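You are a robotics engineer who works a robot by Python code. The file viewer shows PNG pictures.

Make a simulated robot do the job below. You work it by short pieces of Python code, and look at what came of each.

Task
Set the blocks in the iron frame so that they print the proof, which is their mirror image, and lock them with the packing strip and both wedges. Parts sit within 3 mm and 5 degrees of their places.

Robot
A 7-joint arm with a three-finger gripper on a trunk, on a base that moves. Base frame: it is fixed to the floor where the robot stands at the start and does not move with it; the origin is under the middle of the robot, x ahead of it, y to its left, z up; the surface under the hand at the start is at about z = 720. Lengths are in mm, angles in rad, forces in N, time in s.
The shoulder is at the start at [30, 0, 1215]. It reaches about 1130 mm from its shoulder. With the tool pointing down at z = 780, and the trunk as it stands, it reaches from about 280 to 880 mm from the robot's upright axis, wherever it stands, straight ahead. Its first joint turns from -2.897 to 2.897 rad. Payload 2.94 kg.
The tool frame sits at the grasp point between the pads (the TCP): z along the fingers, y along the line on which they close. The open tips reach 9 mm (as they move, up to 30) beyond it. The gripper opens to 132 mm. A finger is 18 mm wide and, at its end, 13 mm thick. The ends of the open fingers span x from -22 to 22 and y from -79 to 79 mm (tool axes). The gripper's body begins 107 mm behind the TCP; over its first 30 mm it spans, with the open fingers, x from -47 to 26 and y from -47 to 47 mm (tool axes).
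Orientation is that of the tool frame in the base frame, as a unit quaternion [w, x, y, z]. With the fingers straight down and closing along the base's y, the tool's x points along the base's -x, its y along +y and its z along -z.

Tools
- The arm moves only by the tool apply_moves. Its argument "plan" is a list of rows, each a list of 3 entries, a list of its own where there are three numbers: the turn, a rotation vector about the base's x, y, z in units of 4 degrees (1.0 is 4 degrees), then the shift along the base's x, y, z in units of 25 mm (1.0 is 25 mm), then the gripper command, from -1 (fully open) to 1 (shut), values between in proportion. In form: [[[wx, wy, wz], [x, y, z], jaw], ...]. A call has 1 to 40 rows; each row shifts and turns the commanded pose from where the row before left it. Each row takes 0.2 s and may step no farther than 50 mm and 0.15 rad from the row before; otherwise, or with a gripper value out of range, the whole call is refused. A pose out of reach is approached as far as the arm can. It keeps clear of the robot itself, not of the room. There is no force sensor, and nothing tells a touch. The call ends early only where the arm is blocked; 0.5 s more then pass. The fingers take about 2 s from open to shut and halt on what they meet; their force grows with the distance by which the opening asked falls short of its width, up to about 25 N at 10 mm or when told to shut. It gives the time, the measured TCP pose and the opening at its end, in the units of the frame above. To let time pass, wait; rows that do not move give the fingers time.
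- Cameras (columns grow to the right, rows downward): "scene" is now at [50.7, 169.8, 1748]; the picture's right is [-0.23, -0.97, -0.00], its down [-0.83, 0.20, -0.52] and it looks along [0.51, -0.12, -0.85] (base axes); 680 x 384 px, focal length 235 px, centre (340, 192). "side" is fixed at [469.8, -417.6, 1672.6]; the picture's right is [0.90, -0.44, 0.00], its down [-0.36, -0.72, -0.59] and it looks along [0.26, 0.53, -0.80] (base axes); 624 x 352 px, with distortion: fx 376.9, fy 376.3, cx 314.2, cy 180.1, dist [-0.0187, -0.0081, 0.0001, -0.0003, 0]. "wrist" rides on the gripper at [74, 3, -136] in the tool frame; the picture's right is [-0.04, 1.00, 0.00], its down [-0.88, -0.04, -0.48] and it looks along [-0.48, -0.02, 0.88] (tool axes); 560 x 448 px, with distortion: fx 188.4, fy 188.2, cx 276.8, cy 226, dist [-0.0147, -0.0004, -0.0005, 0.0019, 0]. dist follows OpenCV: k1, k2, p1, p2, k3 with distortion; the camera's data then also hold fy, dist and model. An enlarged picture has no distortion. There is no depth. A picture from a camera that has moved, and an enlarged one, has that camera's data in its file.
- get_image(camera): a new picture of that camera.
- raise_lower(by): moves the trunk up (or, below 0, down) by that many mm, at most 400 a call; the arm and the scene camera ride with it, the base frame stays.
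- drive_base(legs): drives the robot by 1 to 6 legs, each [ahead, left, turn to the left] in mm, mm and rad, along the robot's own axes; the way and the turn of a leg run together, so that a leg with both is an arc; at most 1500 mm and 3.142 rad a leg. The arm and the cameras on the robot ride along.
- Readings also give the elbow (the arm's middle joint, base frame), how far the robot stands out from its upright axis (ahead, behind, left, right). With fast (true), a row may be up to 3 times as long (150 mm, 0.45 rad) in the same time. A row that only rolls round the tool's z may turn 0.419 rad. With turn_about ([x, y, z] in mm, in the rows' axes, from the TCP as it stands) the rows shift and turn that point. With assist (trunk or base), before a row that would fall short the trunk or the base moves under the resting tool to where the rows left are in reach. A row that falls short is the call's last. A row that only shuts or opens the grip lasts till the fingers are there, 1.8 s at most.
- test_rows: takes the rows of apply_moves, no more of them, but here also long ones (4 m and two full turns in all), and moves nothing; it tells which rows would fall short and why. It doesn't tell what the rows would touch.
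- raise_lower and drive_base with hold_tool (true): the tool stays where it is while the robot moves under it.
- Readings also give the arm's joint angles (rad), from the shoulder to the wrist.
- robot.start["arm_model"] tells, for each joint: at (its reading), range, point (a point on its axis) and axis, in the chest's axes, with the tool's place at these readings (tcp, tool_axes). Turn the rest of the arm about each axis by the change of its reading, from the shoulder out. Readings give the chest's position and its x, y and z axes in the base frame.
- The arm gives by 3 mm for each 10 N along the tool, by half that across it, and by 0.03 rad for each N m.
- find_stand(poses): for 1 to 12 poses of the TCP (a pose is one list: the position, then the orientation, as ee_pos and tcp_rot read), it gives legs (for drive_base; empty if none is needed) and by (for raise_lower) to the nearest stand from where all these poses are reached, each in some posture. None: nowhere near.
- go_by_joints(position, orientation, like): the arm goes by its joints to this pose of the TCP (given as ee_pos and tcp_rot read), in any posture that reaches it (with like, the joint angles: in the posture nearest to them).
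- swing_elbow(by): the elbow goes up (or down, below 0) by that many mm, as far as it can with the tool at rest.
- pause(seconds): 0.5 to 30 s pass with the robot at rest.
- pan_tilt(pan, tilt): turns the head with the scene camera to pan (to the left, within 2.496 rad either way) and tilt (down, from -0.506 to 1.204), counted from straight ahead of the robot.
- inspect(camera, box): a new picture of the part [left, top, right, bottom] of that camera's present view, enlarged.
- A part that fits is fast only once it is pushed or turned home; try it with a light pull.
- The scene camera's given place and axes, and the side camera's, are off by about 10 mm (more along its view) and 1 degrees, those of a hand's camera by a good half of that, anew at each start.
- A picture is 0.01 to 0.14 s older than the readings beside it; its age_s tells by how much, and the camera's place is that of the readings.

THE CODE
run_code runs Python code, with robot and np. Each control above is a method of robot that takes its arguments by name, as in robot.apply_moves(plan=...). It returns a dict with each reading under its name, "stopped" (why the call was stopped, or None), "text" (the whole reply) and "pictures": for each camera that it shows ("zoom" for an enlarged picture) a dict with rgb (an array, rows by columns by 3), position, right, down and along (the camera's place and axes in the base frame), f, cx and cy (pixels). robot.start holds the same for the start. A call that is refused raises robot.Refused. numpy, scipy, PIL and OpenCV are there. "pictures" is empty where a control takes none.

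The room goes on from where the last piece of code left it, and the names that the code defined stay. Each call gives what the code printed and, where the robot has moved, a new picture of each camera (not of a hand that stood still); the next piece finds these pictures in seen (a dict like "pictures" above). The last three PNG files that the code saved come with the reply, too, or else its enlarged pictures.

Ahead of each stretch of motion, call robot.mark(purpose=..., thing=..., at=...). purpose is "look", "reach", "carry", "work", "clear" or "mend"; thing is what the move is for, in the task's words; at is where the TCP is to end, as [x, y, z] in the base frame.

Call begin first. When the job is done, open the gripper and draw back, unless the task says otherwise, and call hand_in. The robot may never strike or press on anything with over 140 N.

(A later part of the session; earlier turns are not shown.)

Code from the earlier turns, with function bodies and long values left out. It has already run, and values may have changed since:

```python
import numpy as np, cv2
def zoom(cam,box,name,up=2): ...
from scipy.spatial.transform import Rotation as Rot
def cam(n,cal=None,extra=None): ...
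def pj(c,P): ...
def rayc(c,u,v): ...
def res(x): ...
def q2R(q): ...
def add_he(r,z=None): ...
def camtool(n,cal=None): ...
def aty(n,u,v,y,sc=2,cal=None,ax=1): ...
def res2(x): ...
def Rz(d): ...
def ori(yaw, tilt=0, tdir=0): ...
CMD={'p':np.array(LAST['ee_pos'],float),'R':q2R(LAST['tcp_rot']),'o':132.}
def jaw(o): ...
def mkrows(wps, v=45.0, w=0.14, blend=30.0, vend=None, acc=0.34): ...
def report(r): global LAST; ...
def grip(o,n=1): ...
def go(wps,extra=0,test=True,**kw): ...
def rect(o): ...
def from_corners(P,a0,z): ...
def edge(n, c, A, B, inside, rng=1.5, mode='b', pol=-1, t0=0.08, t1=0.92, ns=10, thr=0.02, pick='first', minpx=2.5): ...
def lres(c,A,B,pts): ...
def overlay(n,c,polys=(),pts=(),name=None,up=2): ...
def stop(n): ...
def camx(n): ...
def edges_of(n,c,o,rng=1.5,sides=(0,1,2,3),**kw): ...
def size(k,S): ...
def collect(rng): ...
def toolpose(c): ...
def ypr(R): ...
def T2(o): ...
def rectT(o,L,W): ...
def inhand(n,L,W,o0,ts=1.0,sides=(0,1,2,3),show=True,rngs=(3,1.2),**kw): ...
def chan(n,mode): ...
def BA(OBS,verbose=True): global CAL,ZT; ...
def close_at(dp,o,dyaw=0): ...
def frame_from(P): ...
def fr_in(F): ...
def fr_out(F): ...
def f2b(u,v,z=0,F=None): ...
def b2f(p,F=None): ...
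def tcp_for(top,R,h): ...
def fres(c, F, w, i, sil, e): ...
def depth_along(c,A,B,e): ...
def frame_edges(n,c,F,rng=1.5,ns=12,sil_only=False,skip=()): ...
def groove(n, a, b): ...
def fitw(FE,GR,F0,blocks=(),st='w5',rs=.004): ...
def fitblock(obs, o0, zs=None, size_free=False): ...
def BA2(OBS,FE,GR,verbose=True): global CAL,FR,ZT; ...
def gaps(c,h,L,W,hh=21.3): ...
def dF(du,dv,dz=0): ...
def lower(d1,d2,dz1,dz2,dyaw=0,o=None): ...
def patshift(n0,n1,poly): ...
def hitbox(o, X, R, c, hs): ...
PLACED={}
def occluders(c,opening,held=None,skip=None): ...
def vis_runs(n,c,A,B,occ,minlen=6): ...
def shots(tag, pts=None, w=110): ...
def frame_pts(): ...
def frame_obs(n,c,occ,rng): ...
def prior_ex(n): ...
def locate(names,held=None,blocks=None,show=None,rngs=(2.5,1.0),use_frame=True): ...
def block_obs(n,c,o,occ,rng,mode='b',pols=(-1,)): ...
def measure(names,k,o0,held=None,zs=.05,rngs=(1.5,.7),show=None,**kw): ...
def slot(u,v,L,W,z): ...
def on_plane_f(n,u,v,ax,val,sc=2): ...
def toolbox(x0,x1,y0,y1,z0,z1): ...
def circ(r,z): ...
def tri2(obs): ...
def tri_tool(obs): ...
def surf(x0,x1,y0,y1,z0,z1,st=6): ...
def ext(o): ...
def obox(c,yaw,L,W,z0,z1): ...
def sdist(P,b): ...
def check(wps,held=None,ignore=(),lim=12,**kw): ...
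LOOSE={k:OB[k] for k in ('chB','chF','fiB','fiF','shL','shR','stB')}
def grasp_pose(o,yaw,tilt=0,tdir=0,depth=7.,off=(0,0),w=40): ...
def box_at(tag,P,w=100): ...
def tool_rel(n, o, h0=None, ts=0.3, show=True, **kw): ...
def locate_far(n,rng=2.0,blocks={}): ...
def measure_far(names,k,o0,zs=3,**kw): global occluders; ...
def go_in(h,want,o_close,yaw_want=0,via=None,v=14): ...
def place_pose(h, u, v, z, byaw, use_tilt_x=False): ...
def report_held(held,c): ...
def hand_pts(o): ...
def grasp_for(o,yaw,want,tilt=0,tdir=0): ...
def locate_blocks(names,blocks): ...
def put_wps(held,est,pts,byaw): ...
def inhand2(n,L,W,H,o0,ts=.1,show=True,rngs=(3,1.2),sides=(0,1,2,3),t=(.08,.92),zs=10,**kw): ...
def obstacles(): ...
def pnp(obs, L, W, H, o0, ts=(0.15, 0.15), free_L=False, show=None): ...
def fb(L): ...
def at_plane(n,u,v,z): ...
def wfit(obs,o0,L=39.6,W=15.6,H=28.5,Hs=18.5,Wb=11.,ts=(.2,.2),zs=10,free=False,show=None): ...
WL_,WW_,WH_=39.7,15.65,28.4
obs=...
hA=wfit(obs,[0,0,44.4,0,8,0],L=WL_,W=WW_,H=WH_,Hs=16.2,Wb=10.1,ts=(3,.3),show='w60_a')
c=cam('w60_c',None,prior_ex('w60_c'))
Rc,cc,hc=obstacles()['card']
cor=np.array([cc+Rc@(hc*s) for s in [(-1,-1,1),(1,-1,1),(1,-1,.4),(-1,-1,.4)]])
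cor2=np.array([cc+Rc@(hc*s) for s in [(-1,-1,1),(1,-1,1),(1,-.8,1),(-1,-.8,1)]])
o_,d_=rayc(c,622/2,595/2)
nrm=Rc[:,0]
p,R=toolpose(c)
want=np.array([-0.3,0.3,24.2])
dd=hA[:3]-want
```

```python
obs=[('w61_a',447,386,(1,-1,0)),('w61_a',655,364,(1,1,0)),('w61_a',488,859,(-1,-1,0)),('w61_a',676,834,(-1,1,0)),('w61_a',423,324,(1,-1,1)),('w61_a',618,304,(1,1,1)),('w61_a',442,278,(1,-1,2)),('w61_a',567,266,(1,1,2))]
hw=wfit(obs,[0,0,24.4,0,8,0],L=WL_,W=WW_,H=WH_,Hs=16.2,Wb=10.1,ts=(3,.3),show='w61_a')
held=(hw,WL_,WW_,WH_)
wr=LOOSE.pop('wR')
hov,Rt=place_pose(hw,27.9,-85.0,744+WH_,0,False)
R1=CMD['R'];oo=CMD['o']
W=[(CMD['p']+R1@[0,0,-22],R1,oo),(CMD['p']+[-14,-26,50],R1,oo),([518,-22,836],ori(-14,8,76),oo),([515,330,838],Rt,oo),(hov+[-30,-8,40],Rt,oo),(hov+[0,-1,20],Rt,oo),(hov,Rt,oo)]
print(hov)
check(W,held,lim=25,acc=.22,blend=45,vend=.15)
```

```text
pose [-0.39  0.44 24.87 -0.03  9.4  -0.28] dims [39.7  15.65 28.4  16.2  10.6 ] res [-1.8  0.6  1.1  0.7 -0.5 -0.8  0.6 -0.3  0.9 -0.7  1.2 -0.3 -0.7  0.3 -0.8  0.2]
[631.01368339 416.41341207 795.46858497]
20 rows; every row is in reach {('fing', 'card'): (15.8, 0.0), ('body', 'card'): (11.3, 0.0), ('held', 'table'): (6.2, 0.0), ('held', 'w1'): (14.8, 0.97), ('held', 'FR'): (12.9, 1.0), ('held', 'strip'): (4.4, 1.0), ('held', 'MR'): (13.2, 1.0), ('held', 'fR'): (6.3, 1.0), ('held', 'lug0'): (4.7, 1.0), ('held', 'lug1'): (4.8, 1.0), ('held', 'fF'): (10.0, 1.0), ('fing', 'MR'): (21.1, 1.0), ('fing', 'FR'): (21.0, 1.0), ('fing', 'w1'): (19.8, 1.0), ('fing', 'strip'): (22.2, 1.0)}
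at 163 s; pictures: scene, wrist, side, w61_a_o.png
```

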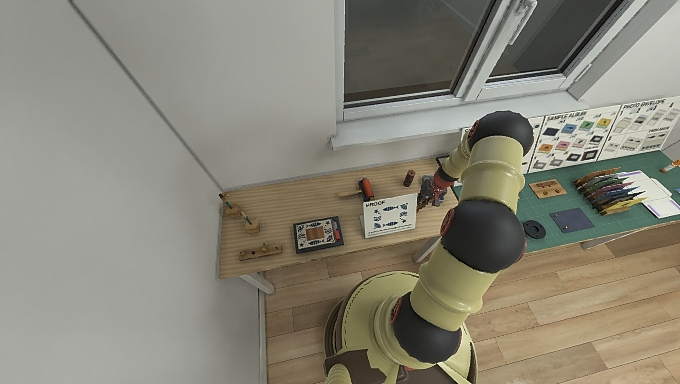

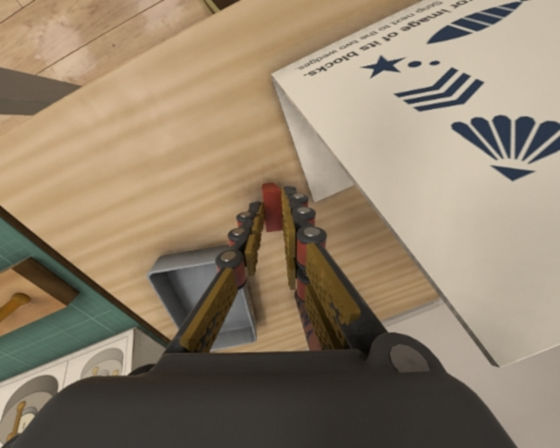

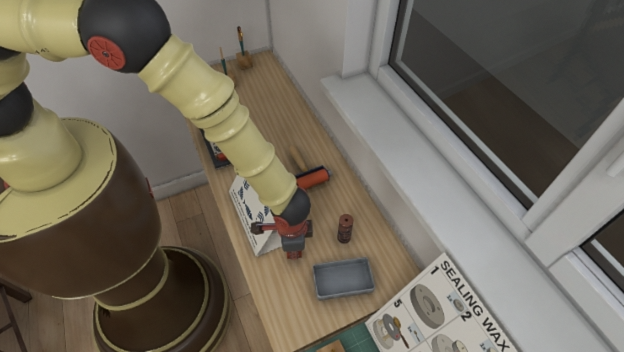

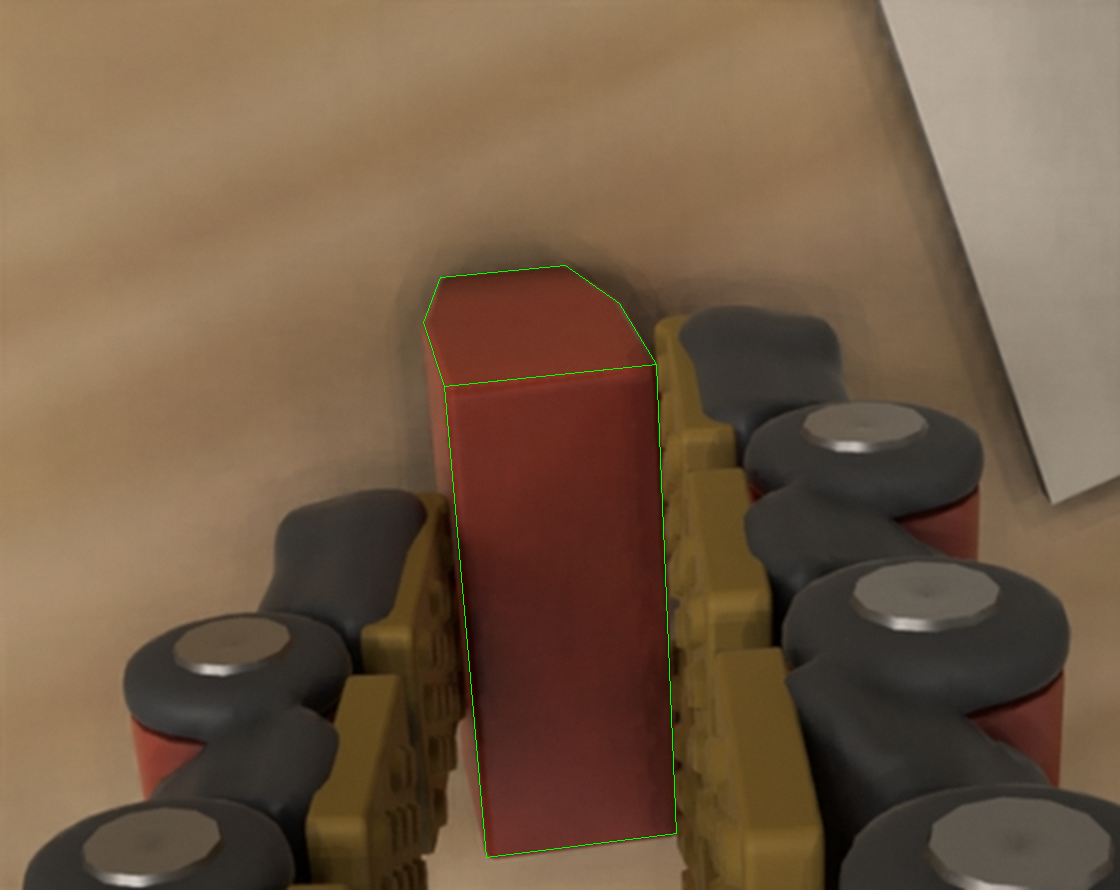

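```python
hov,Rt=place_pose(hw,27.9,-85.0,750+WH_,0,False)
W=[(CMD['p']+R1@[0,0,-22],R1,oo),(CMD['p']+[-14,-26,50],R1,oo),([518,-22,836],ori(-14,8,76),oo),([515,330,838],Rt,oo),(hov+[-24,-6,32],Rt,oo),(hov,Rt,oo)]
check(W,held,lim=16,acc=.22,blend=45,vend=.18)
robot.mark(purpose='carry',thing='second wedge',at=[float(x) for x in hov-[0,0,25]])
r=go(W,acc=.22,blend=45,vend=.18)
zoom('wrist',[226,160,320,235],'w62_a')
names=shots('w62',frame_pts())
est=locate(names,held,blocks={k:PLACED[k] for k in ['NL','FL','FM','NM']})
T,B,yw=report_held(held,camx(names[0]))
overlay('w62_a',camx('w62_a'),[fb([(48.5,-92.88,738.5),(7.3,-92.88,738.5),(7.3,-82.9,738.5),(48.5,-82.9,738.5)]),rect(PLACED['strip']),rect(PLACED['w1'])])
```

```text
19 rows; every row is in reach {('fing', 'card'): (15.8, 0.0), ('body', 'card'): (11.3, 0.0), ('held', 'table'): (6.2, 0.0), ('held', 'w1'): (10.4, 0.97), ('held', 'strip'): (5.9, 1.0), ('held', 'MR'): (14.0, 1.0), ('held', 'FR'): (13.7, 1.0), ('held', 'fR'): (12.3, 1.0), ('held', 'lug0'): (10.7, 1.0), ('held', 'lug1'): (10.7, 1.0), ('held', 'fF'): (13.8, 1.0)}
t 168.2 pos [627.9, 417.0, 800.7] err [-3.1  0.6 -0.8] rot err deg [-0.12  0.07 -0.36] open 16.7 stopped None q [-0.192, 0.463, 0.695, 1.735, 0.0, 0.251, 0.22]
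w62_a (445, 560, 3) 1113.4 303.0 391.8
tool-cmd [-2.82  0.42 -0.26] rot deg [-0.17  0.27 -0.2 ] sd [0.1  0.09 0.07]
   [('1', 'o0', 4, -0.3), ('1', 'o1', 11, 0.1), ('2', 'o0', 14, -0.4), ('2', 'o3', 14, 0.2), ('3', 'o2', 14, 0.9), ('3', 'o3', 14, -0.1), ('4', 'o1', 14, 0.0), ('5', 'o2', 8, 1.6), ('6', 'o0', 14, -0.1), ('6', 'o3', 4, 0.2)] [('2', 'g3', -0.5), ('3', 'g3', 0.8), ('4', 'g1', -0.1), ('6', 'g3', -0.6)] [('1', 'b0', 0.3), ('1', 'b1', 0.4), ('1', 'b2', -0.7), ('2', 'b0', -0.6), ('2', 'b0', -0.3), ('2', 'b1', 0.1), ('2', 'b2', -0.1), ('2', 'b3', -0.1), ('2', 'b0', -0.1), ('2', 'b2', -0.3), ('2', 'b3', -0.1), ('3', 'b0', -0.2), ('3', 'b1', 0.5), ('3', 'b2', 0.2), ('3', 'b3', 0.2), ('3', 'b3', 1.6), ('4', 'b0', -0.2), ('4', 'b1', -0.1), ('5', 'b0', -0.1), ('5', 'b1', 0.3), ('5', 'b0', -0.2), ('5', 'b1', -0.1), ('5', 'b2', 0.1), ('5', 'b3', 1.5), ('6', 'b0', -0.5), ('6', 'b0', -0.3), ('6', 'b3', -0.0)]
held bottom u 5.45..45.19 v -97.82..-82.25 z 746.94..749.72 | top u 5.60..45.34 v -93.10..-77.53 z 776.33 | yaw -0.20 centre [ 25.32 -90.04 748.33]
  tips [[3.1, -77.3, 772.1], [47.1, -77.5, 771.7], [16.0, -94.1, 772.0], [34.0, -94.1, 771.9]]
at 168 s; pictures: scene, wrist, side, w62_a.png, w62_a_o.png
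```

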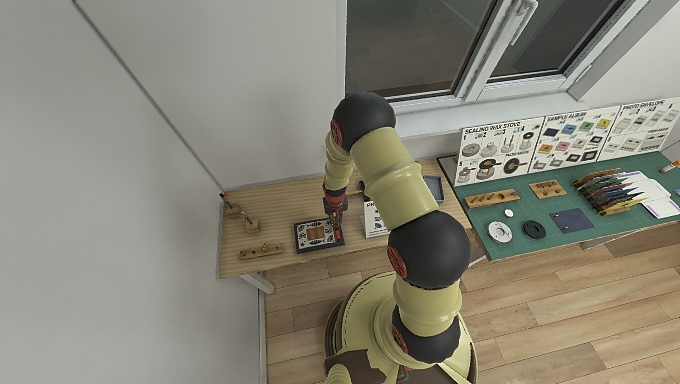

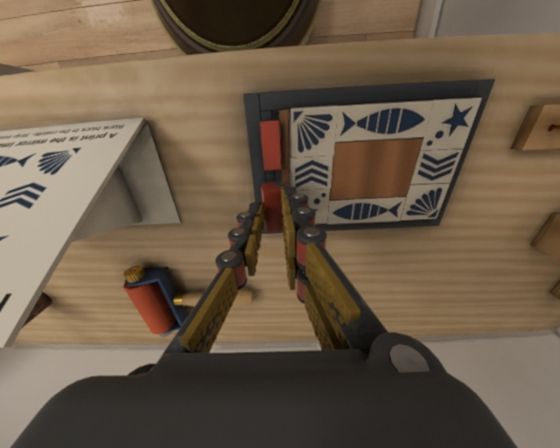

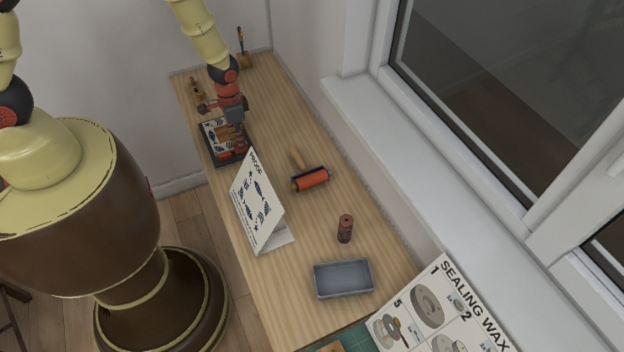

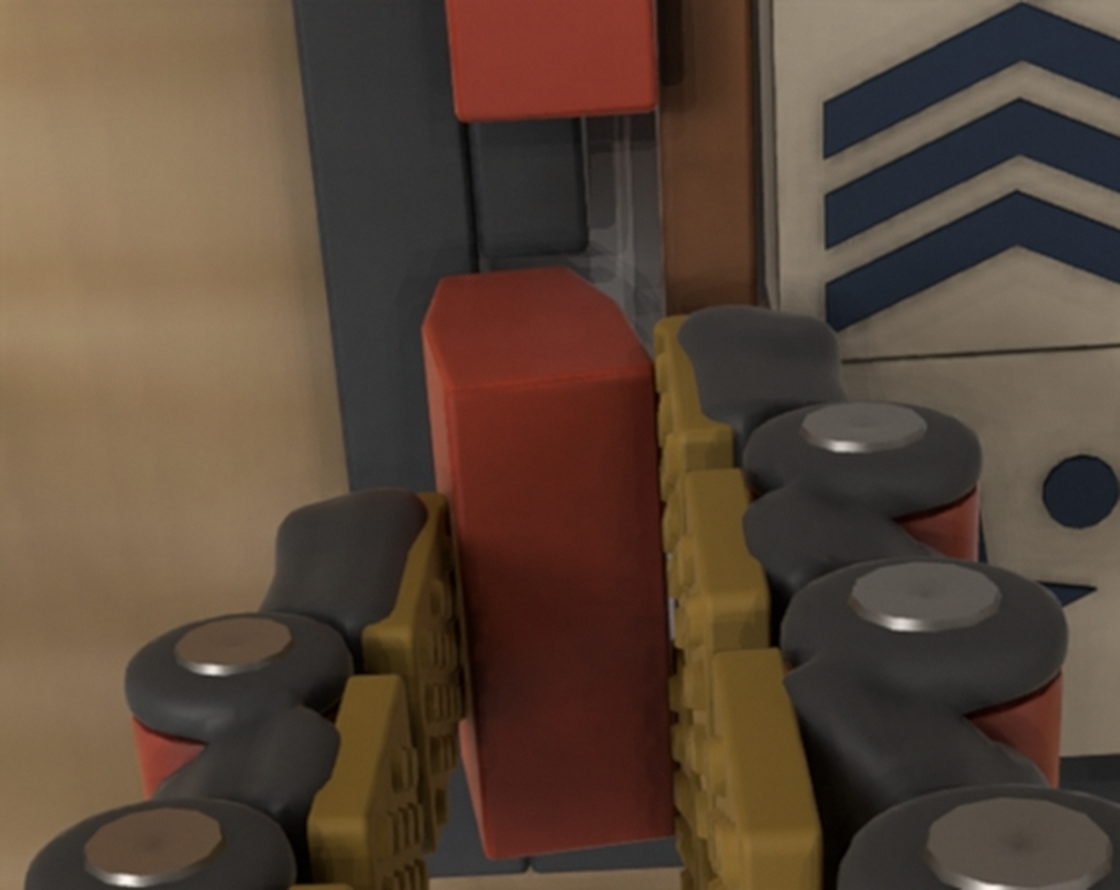

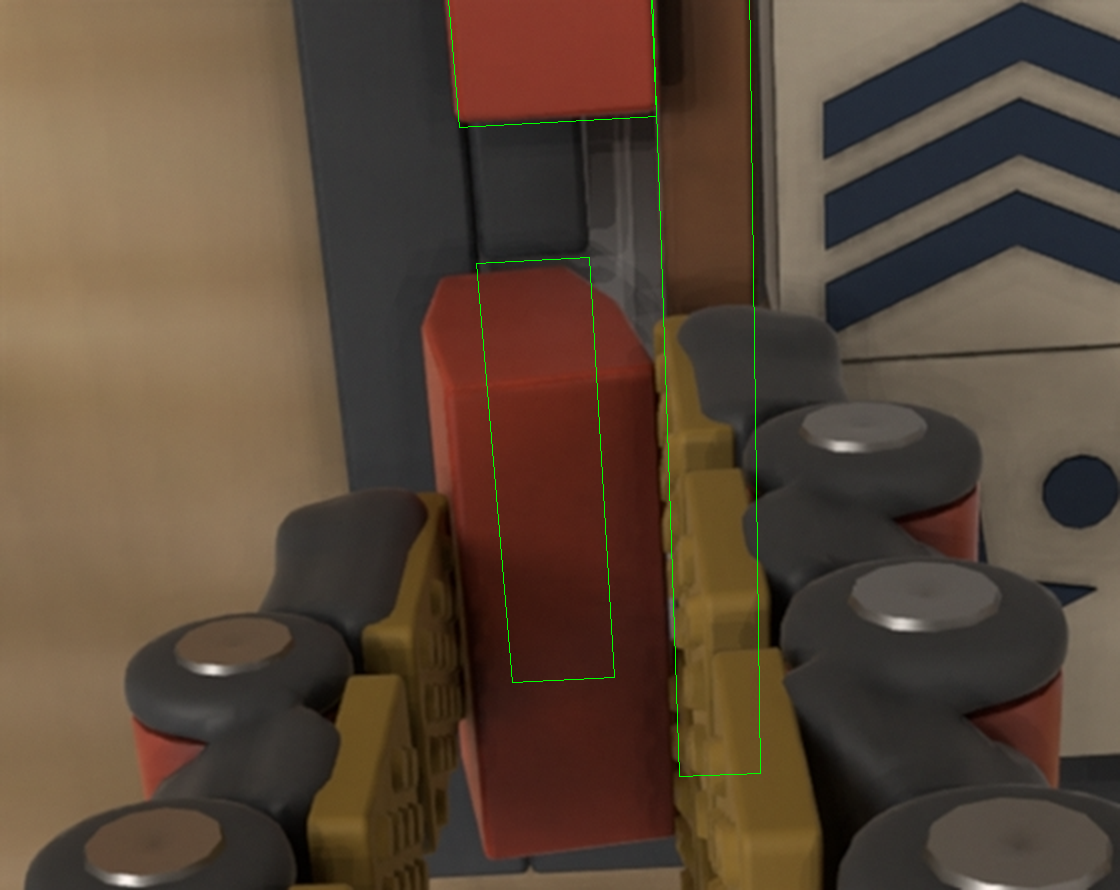

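```python
W=put_wps(held,est,[(27.7,-85.0,743)],0)
print([(w[0]-CMD['p']).round(2) for w in W],np.degrees(Rot.from_matrix(W[-1][1]@CMD['R'].T).as_rotvec()).round(2))
check(W,held,lim=16,v=4,w=.04,acc=.5)
robot.mark(purpose='carry',thing='second wedge',at=[float(x) for x in W[-1][0]-[0,0,18]])
r=go(W,v=4,w=.04,acc=.5)
zoom('wrist',[226,160,320,235],'w63_a')
names=shots('w63',frame_pts())
est=locate(names,held,blocks={k:PLACED[k] for k in ['NL','FL','FM','NM']})
T,B,yw=report_held(held,camx(names[0]))
overlay('w63_a',camx('w63_a'),[fb([(48.5,-92.88,738.5),(7.3,-92.88,738.5),(7.3,-82.9,738.5),(48.5,-82.9,738.5)]),rect(PLACED['strip']),rect(PLACED['w1'])])
```

```text
[array([ 2.03, -3.87, -5.34])] [ 9.56 -0.47  0.22]
6 rows; every row is in reach {('held', 'MR'): (8.7, 1.0), ('held', 'FR'): (8.3, 1.0), ('held', 'strip'): (-0.4, 1.0), ('held', 'w1'): (15.8, 0.0), ('held', 'fF'): (9.3, 1.0), ('held', 'fR'): (6.5, 1.0), ('held', 'lug0'): (7.1, 1.0), ('held', 'lug1'): (6.6, 1.0)}
t 169.7 pos [631.2, 414.3, 794.9] err [-1.8  1.8 -1.2] rot err deg [-0.17  0.32 -0.01] open 16.7 stopped None q [-0.089, 0.391, 0.853, 1.635, 0.597, 0.295, -0.464]
w63_a (445, 560, 3) 1113.4 303.0 391.8
tool-cmd [-1.62  0.15  0.08] rot deg [-0.36  0.07  0.11] sd [0.13 0.08 0.09]
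   [('1', 'o0', 4, -0.3), ('1', 'o0', 4, -0.0), ('1', 'o1', 11, -0.1), ('2', 'o0', 13, -0.6), ('2', 'o3', 14, 0.3), ('3', 'o2', 14, 0.6), ('3', 'o3', 14, -0.2), ('4', 'o1', 9, 0.1), ('4', 'o2', 14, 0.5), ('5', 'o0', 14, -0.2), ('5', 'o3', 4, 0.7), ('6', 'o2', 14, 0.5)] [('2', 'g3', -1.0), ('3', 'g3', 0.6), ('4', 'g1', -0.3), ('5', 'g3', -1.1)] [('1', 'b0', 0.0), ('1', 'b1', 0.7), ('1', 'b2', -0.4), ('2', 'b0', -0.5), ('2', 'b1', -0.3), ('2', 'b0', -0.1), ('2', 'b1', 0.3), ('2', 'b2', -0.2), ('2', 'b3', -0.3), ('2', 'b0', -0.0), ('2', 'b2', -0.3), ('2', 'b3', -0.2), ('3', 'b0', -0.2), ('3', 'b1', 0.1), ('3', 'b2', 0.3), ('3', 'b3', 0.2), ('3', 'b0', -0.6), ('3', 'b2', 0.7), ('3', 'b3', 1.7), ('4', 'b0', -0.7), ('4', 'b1', -0.4), ('5', 'b0', -0.5), ('5', 'b0', -0.3), ('5', 'b3', -0.2), ('6', 'b0', -0.1), ('6', 'b1', 0.4), ('6', 'b2', 0.4), ('6', 'b0', -0.6), ('6', 'b1', -0.4), ('6', 'b2', 0.8), ('6', 'b3', 1.7)]
held bottom u 9.19..48.97 v -93.34..-77.47 z 743.23..743.43 | top u 9.08..48.87 v -93.25..-77.38 z 771.73 | yaw 0.31 centre [ 29.08 -85.41 743.33]
  tips [[6.5, -76.9, 768.7], [50.5, -76.7, 768.6], [19.6, -93.3, 766.0], [37.6, -93.2, 766.0]]
at 170 s; pictures: scene, wrist, side, w63_a.png, w63_a_o.png
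```

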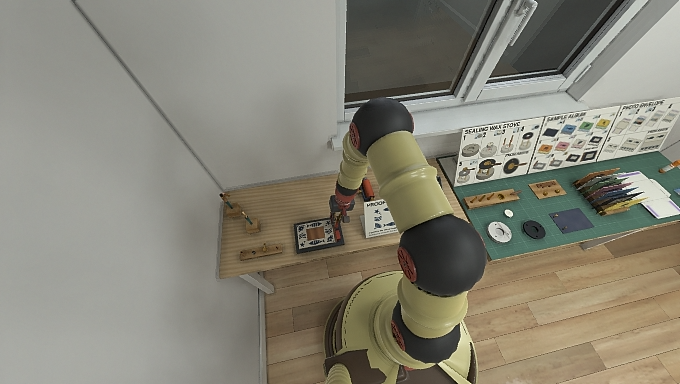

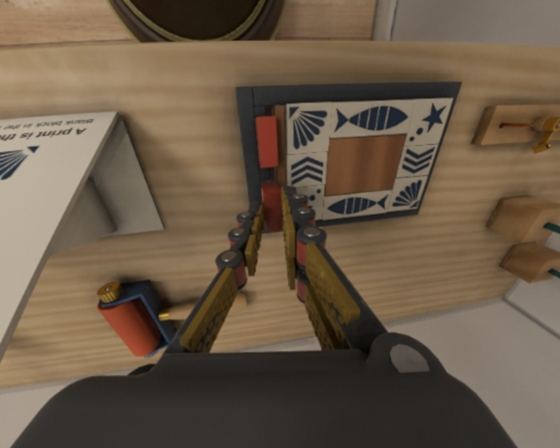

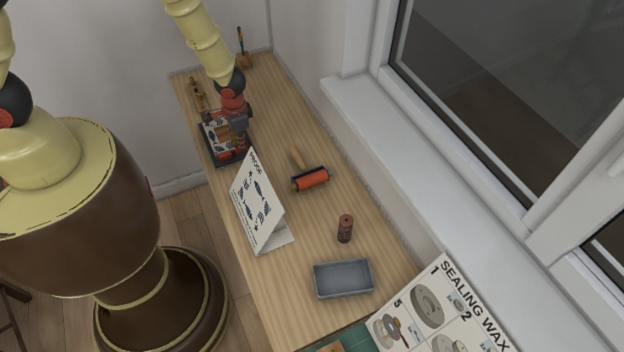

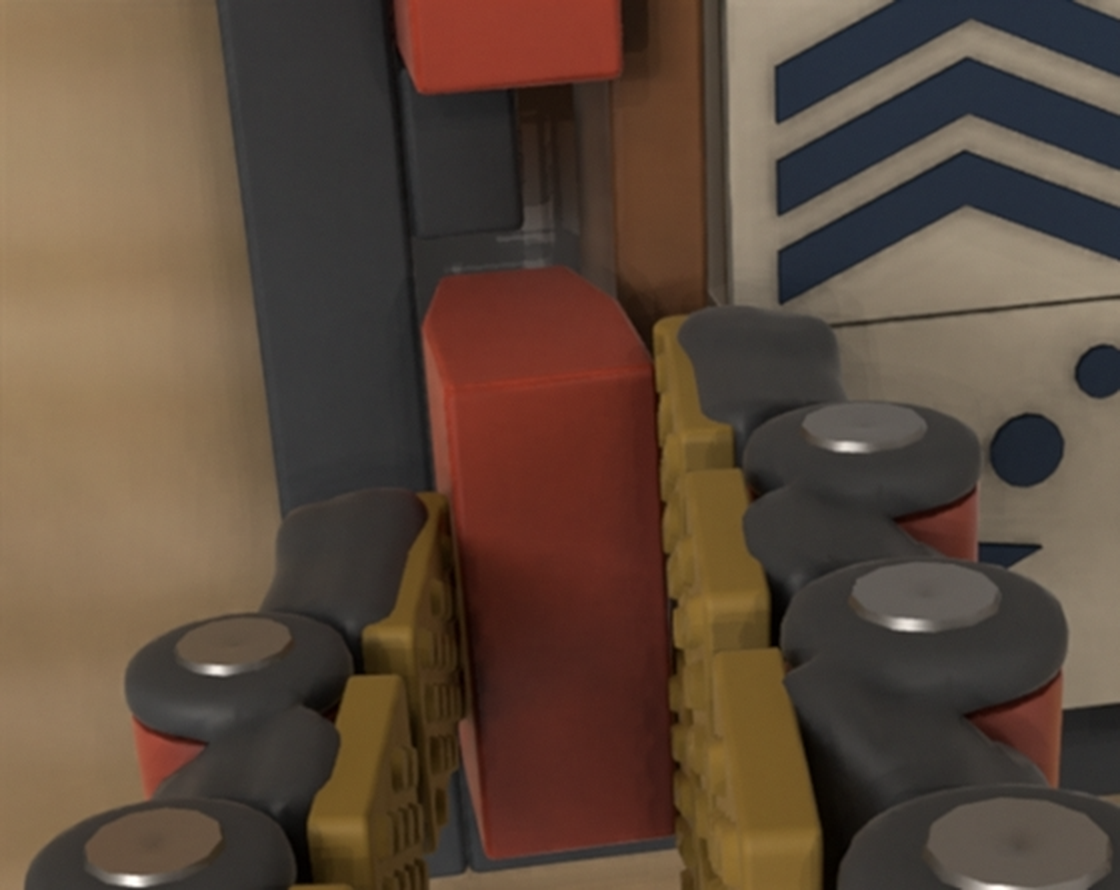

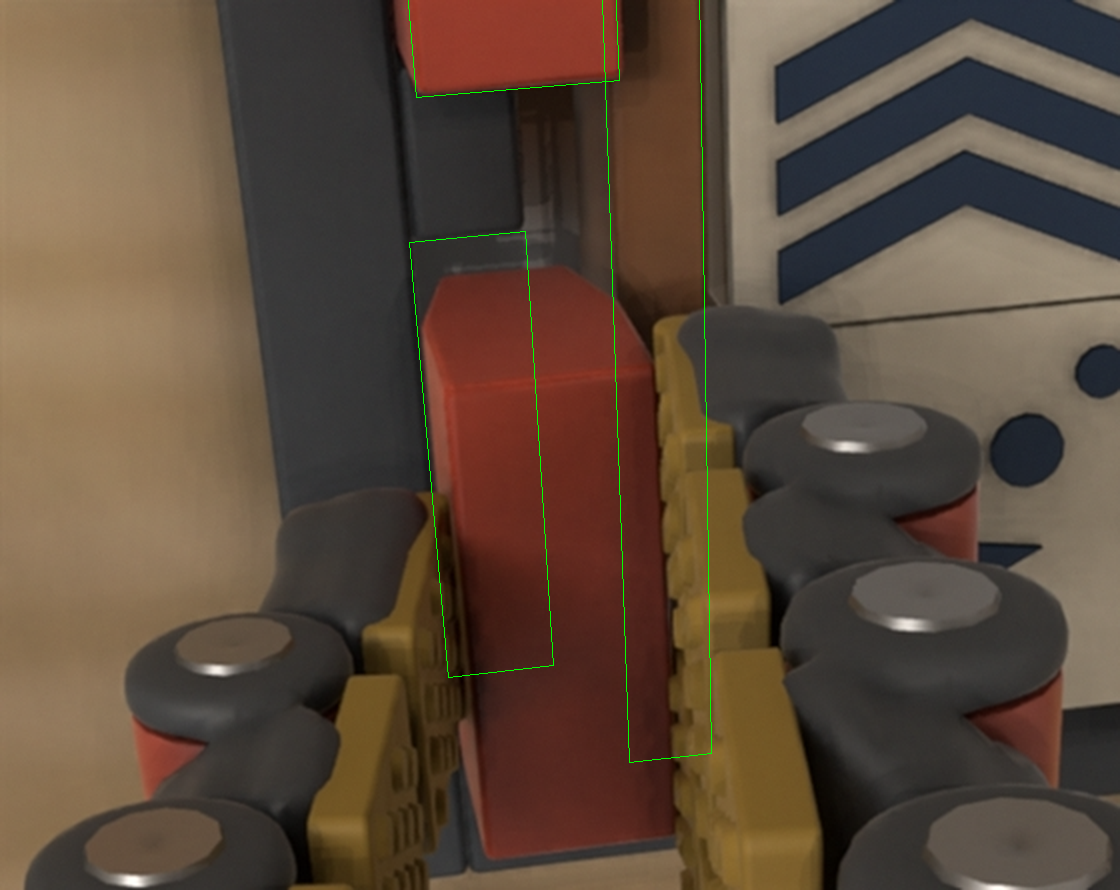

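```python
W=put_wps(held,est,[(27.7,-84.7,741),(27.7,-84.4,733.5)],0)
print([(w[0]-CMD['p']).round(2) for w in W],np.degrees(Rot.from_matrix(W[-1][1]@CMD['R'].T).as_rotvec()).round(2))
robot.mark(purpose='carry',thing='second wedge',at=[float(x) for x in W[-1][0]-[0,0,8.5]])
r=go(W,v=3,w=.02,blend=1,acc=.5)
zoom('wrist',[226,160,320,235],'w64_a')
names=shots('w64',frame_pts())
est=locate(names,held,blocks={k:PLACED[k] for k in ['NL','FL','NM']})
T,B,yw=report_held(held,camx(names[0]))
```

```text
[array([-1.2 ,  0.57, -2.34]), array([-1.19,  0.87, -9.84])] [ 0.19  0.2  -0.31]
t 171.0 pos [631.6, 412.7, 790.0] err [-0.2 -0.7  3.7] rot err deg [-0.58  0.35  0.32] open 16.7 stopped None q [-0.091, 0.408, 0.85, 1.625, 0.588, 0.293, -0.456]
w64_a (445, 560, 3) 1113.4 303.0 391.8
tool-cmd [-1.24 -0.85  4.47] rot deg [-0.4   0.39  0.35] sd [0.12 0.08 0.1 ]
   [('1', 'o0', 4, -0.4), ('1', 'o1', 10, -0.1), ('2', 'o0', 13, -0.5), ('2', 'o3', 14, 0.2), ('3', 'o2', 14, 0.7), ('3', 'o3', 14, -0.2), ('4', 'o1', 9, 0.1), ('4', 'o2', 14, 1.4), ('5', 'o0', 14, -0.2), ('5', 'o3', 4, 0.6), ('6', 'o2', 14, 0.9)] [('2', 'g3', -1.0), ('3', 'g3', 0.3), ('4', 'g1', -0.1), ('5', 'g3', -1.2)] [('2', 'b0', -0.4), ('2', 'b0', -0.1), ('2', 'b1', 0.2), ('2', 'b2', -0.2), ('2', 'b3', -0.3), ('3', 'b0', -0.1), ('3', 'b1', 0.1), ('3', 'b2', 0.3), ('3', 'b3', 0.3), ('3', 'b0', -0.3), ('3', 'b2', 0.4), ('3', 'b3', 1.7), ('4', 'b1', -0.3), ('5', 'b0', -0.5), ('6', 'b0', -0.1), ('6', 'b1', 0.2), ('6', 'b2', 0.4), ('6', 'b0', -0.4), ('6', 'b1', -0.2), ('6', 'b2', 0.5), ('6', 'b3', 1.6)]
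held bottom u 7.90..47.66 v -93.35..-77.53 z 737.77..738.01 | top u 8.06..47.82 v -93.32..-77.51 z 766.29 | yaw 0.24 centre [ 27.78 -85.44 737.89]
  tips [[5.5, -77.0, 763.5], [49.5, -76.8, 763.0], [18.5, -93.4, 760.6], [36.5, -93.3, 760.4]]
at 171 s; pictures: scene, wrist, side, w64_a.png
```

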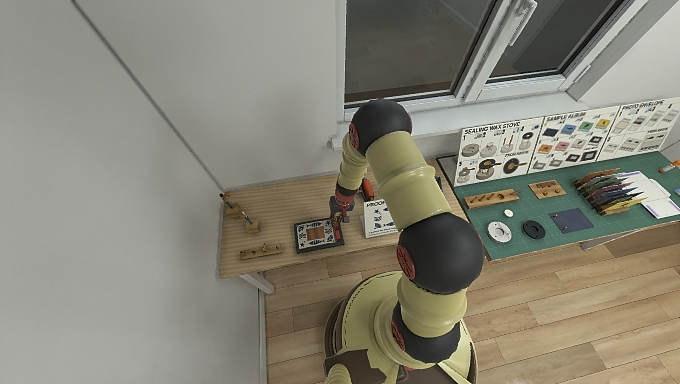

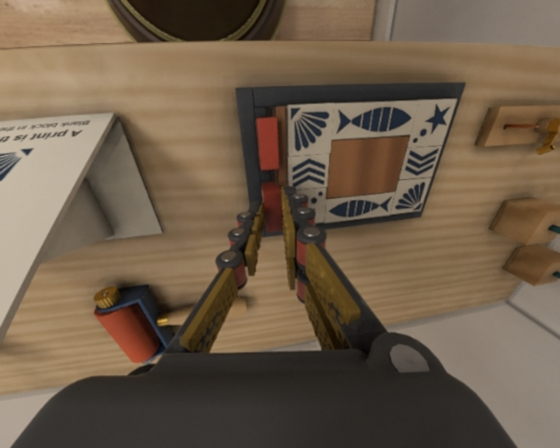

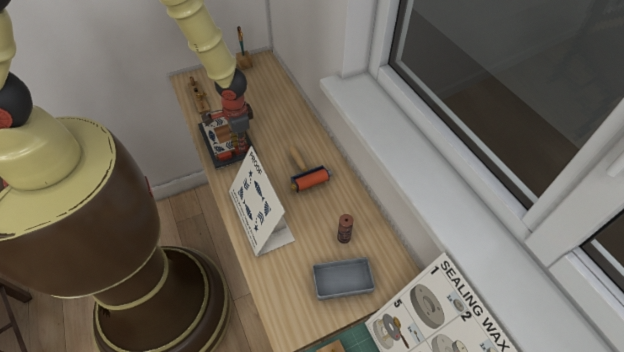

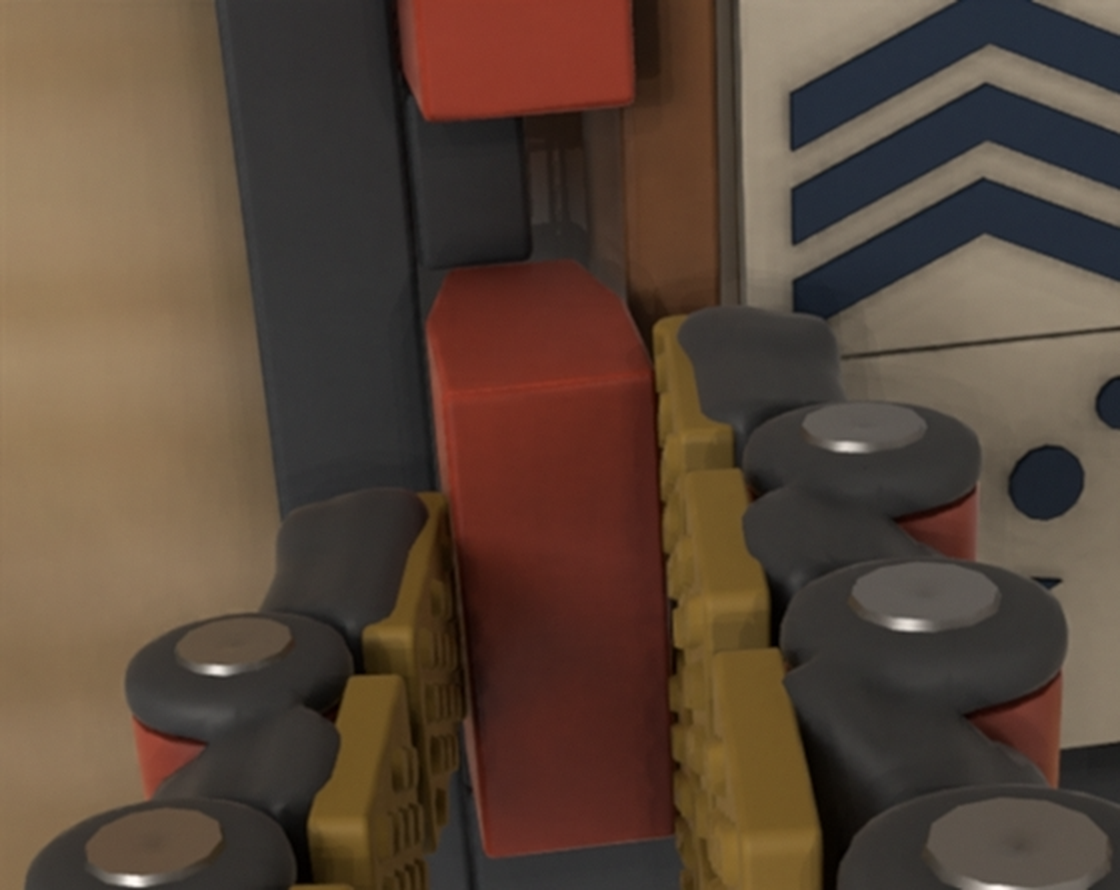

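```python
obs=[('w64_a',444,392,(1,-1,0)),('w64_a',655,372,(1,1,0)),('w64_a',487,858,(-1,-1,0)),('w64_a',676,834,(-1,1,0)),('w64_a',427,322,(1,-1,1)),('w64_a',623,303,(1,1,1)),('w64_a',447,271,(1,-1,2)),('w64_a',577,260,(1,1,2))]
hw2=wfit(obs,hw,L=WL_,W=WW_,H=WH_,Hs=16.2,Wb=10.4,ts=(3,3))
T,B,yw=report_held((hw2,WL_,WW_,WH_),camx(names[0]));print(B.round(2))
zoom('wrist',[253,170,289,199],'w64_b')
overlay('w64_b',camx('w64_b'),[fb([(48.5,-92.88,738.5),(7.3,-92.88,738.5),(7.3,-82.9,738.5),(48.5,-82.9,738.5)])])
for n,u,v in [('w64_a',430,268),('w64_a',525,260),('w63_a',425,238),('w63_a',515,230),('w62_a',490,256),('w62_a',580,251)]:
    print(n,b2f(at_plane(n,u,v,738.5)).round(2))
for n,u,v in [('w51_c',480,537),('w51_c',470,678),('w50_c',495,548),('w50_c',480,686),('w49_c',510,515),('w49_c',510,652)]:
    print(n,[b2f(at_plane(n,u,v,z)).round(2) for z in (738.5,725.5)])
```

```text
pose [-0.52  0.35 24.51 -0.06  7.7   1.51] dims [39.7  15.65 28.4  16.21 10.92] res [-1.2  0.5  0.8 -0.2 -0.4 -1.   0.3  0.3  0.4 -0.4  1.2 -0.2 -0.5  0.9 -0.6  0.1]
held bottom u 7.14..46.94 v -92.76..-76.73 z 737.31..739.20 | top u 8.18..47.99 v -93.57..-77.54 z 766.62 | yaw 0.57 centre [ 27.04 -84.74 738.25]
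  tips [[5.5, -77.0, 763.5], [49.5, -76.8, 763.0], [18.5, -93.4, 760.6], [36.5, -93.3, 760.4]]
[[  7.14 -77.12 739.2 ]
 [  7.27 -92.76 738.75]
 [ 46.94 -92.37 737.31]
 [ 46.81 -76.73 737.76]]
w64_b (445, 560, 3) 2751.6 365.2 829.7
w64_a [  6.86 -91.69 738.5 ]
w64_a [  6.92 -83.71 738.5 ]
w63_a [  7.01 -91.54 738.5 ]
w63_a [  7.01 -83.81 738.5 ]
w62_a [  6.66 -91.71 738.5 ]
w62_a [  6.66 -83.76 738.5 ]
w51_c [array([ 39.92, -82.64, 738.5 ]), array([ 48.57, -84.57, 725.5 ])]
w51_c [array([ 56.09, -84.82, 738.5 ]), array([ 65.97, -86.92, 725.5 ])]
w50_c [array([ 40.24, -82.49, 738.5 ]), array([ 49.  , -84.42, 725.5 ])]
w50_c [array([ 56.13, -85.08, 738.5 ]), array([ 66.09, -87.21, 725.5 ])]
w49_c [array([ 40.23, -83.61, 738.5 ]), array([ 48.74, -85.4 , 725.5 ])]
w49_c [array([ 56.11, -84.71, 738.5 ]), array([ 65.8 , -86.58, 725.5 ])]
at 171 s; pictures: w64_b.png, w64_b_o.png
```

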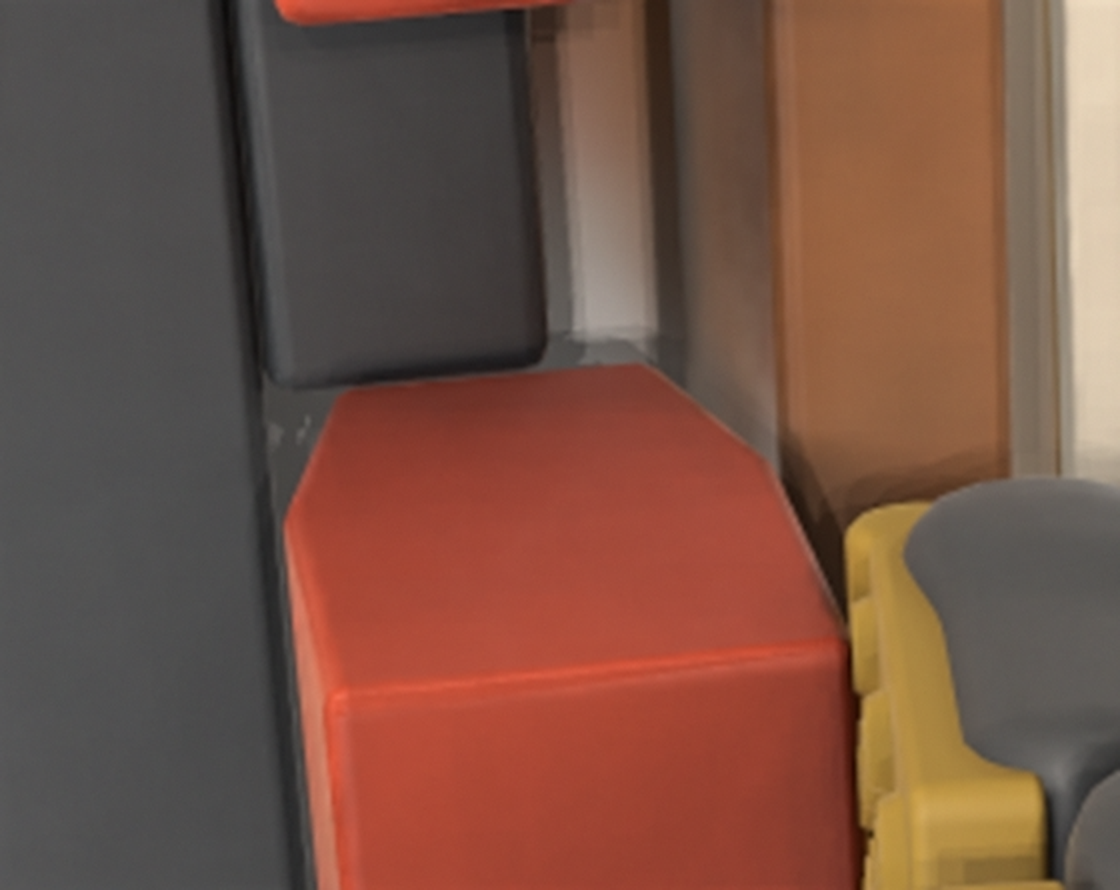

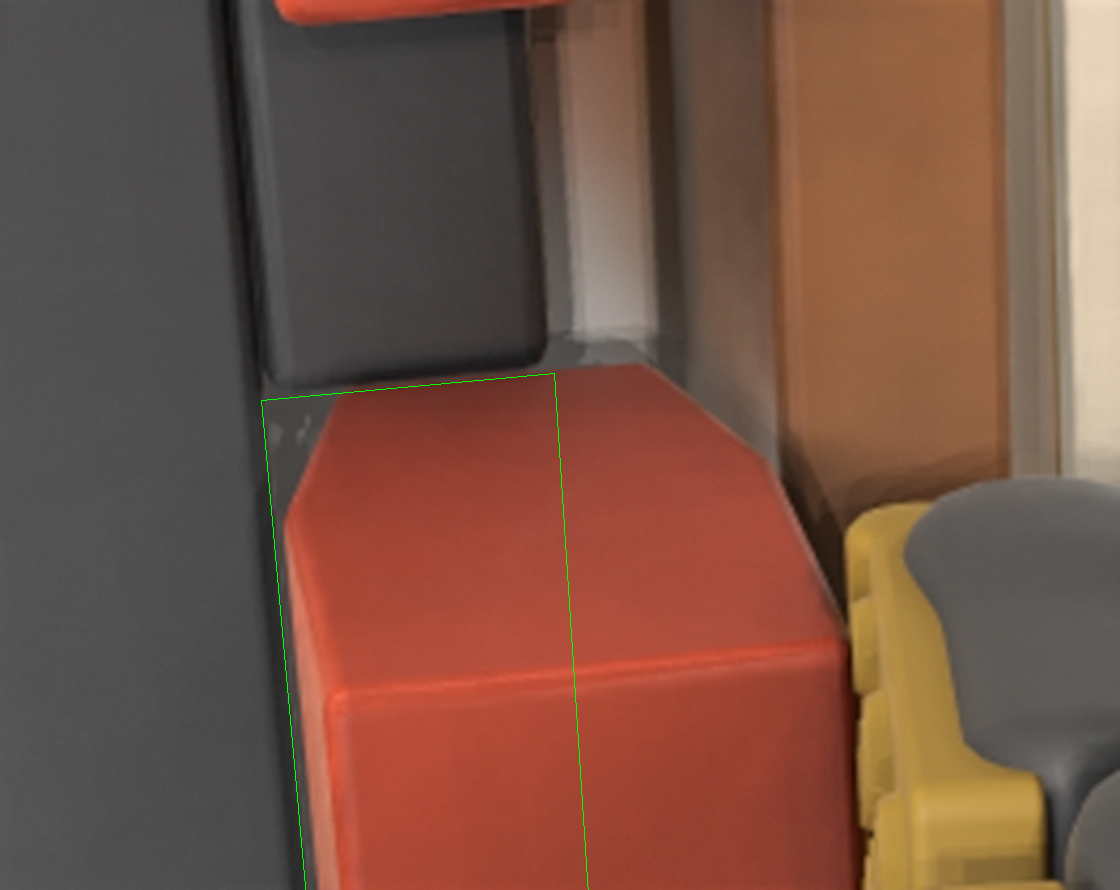

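```python
hw3=wfit(obs,[*hw2[:5],1.0],L=WL_,W=WW_,H=WH_,Hs=16.2,Wb=10.4,ts=(3,.5))
held=(hw3,WL_,WW_,WH_)
est_u=(CMD['p']+np.array([-1.8,0.0,0.1]),Rot.from_rotvec(np.radians([-.36,.15,.15])).as_matrix()@CMD['R'])
W=put_wps(held,est_u,[(27.6,-84.8,738.8),(28.1,-84.6,740.6)],0)
print([(w[0]-CMD['p']).round(2) for w in W],np.degrees(Rot.from_matrix(W[-1][1]@CMD['R'].T).as_rotvec()).round(2))
robot.mark(purpose='mend',thing='second wedge',at=[float(x) for x in W[-1][0]])
r=go(W,v=3,w=.02,blend=1,acc=.6)
zoom('wrist',[226,160,320,235],'w65_a');zoom('wrist',[253,170,289,199],'w65_b')
names=shots('w65',frame_pts())
est=locate(names,held,blocks={k:PLACED[k] for k in ['NL','FL','NM']})
T,B,yw=report_held(held,camx(names[0]));print(B.round(2))
```

```text
pose [-0.51  0.35 24.51 -0.07  7.69  1.44] dims [39.7  15.65 28.4  16.21 10.92] res [-1.3  0.4  0.8 -0.4 -0.4 -0.9  0.3  0.3  0.4 -0.4  1.2 -0.2 -0.5  1.  -0.6  0.2]
[array([-0.77,  0.64,  5.04]), array([-0.26,  0.82,  6.84])] [-1.74 -1.73 -0.35]
t 172.1 pos [629.5, 415.5, 791.1] err [-2.1  1.3 -2. ] rot err deg [-0.23  0.07  0.15] open 16.7 stopped None q [-0.112, 0.38, 0.866, 1.651, 0.604, 0.236, -0.45]
w65_a (445, 560, 3) 1113.4 303.0 391.8
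w65_b (445, 560, 3) 2751.6 365.2 829.7
tool-cmd [-2.37  0.53 -0.69] rot deg [-0.18  0.16  0.26] sd [0.1  0.08 0.09]
   [('1', 'o0', 4, -0.3), ('1', 'o1', 10, -0.0), ('2', 'o0', 14, -0.5), ('2', 'o3', 14, 0.2), ('3', 'o2', 9, 1.1), ('3', 'o3', 14, -0.1), ('4', 'o1', 9, 0.1), ('4', 'o2', 14, 1.7), ('5', 'o0', 14, -0.2), ('5', 'o3', 4, 0.4), ('6', 'o2', 4, 1.5)] [('2', 'g3', -0.9), ('3', 'g3', 0.3), ('4', 'g1', -0.1), ('5', 'g3', -1.0)] [('2', 'b0', -0.4), ('2', 'b0', -0.1), ('2', 'b1', 0.2), ('2', 'b2', -0.2), ('2', 'b3', -0.2), ('3', 'b0', -0.1), ('3', 'b1', 0.3), ('3', 'b2', 0.1), ('3', 'b3', 0.1), ('3', 'b0', -0.3), ('3', 'b2', 0.0), ('3', 'b3', 1.5), ('4', 'b1', -0.2), ('5', 'b0', -0.4), ('6', 'b0', -0.0), ('6', 'b1', 0.3), ('6', 'b0', -0.3), ('6', 'b1', -0.3), ('6', 'b2', 0.1), ('6', 'b3', 1.5)]
held bottom u 7.63..47.36 v -91.78..-76.05 z 739.79..739.85 | top u 7.64..47.37 v -91.87..-76.14 z 768.22 | yaw 0.11 centre [ 27.49 -83.92 739.82]
  tips [[5.1, -75.4, 764.0], [49.1, -75.5, 765.1], [18.1, -91.9, 762.1], [36.1, -92.0, 762.5]]
[[  7.63 -76.13 739.85]
 [  7.66 -91.78 739.8 ]
 [ 47.36 -91.7  739.79]
 [ 47.33 -76.05 739.84]]
at 172 s; pictures: scene, wrist, side, w65_a.png, w65_b.png
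```

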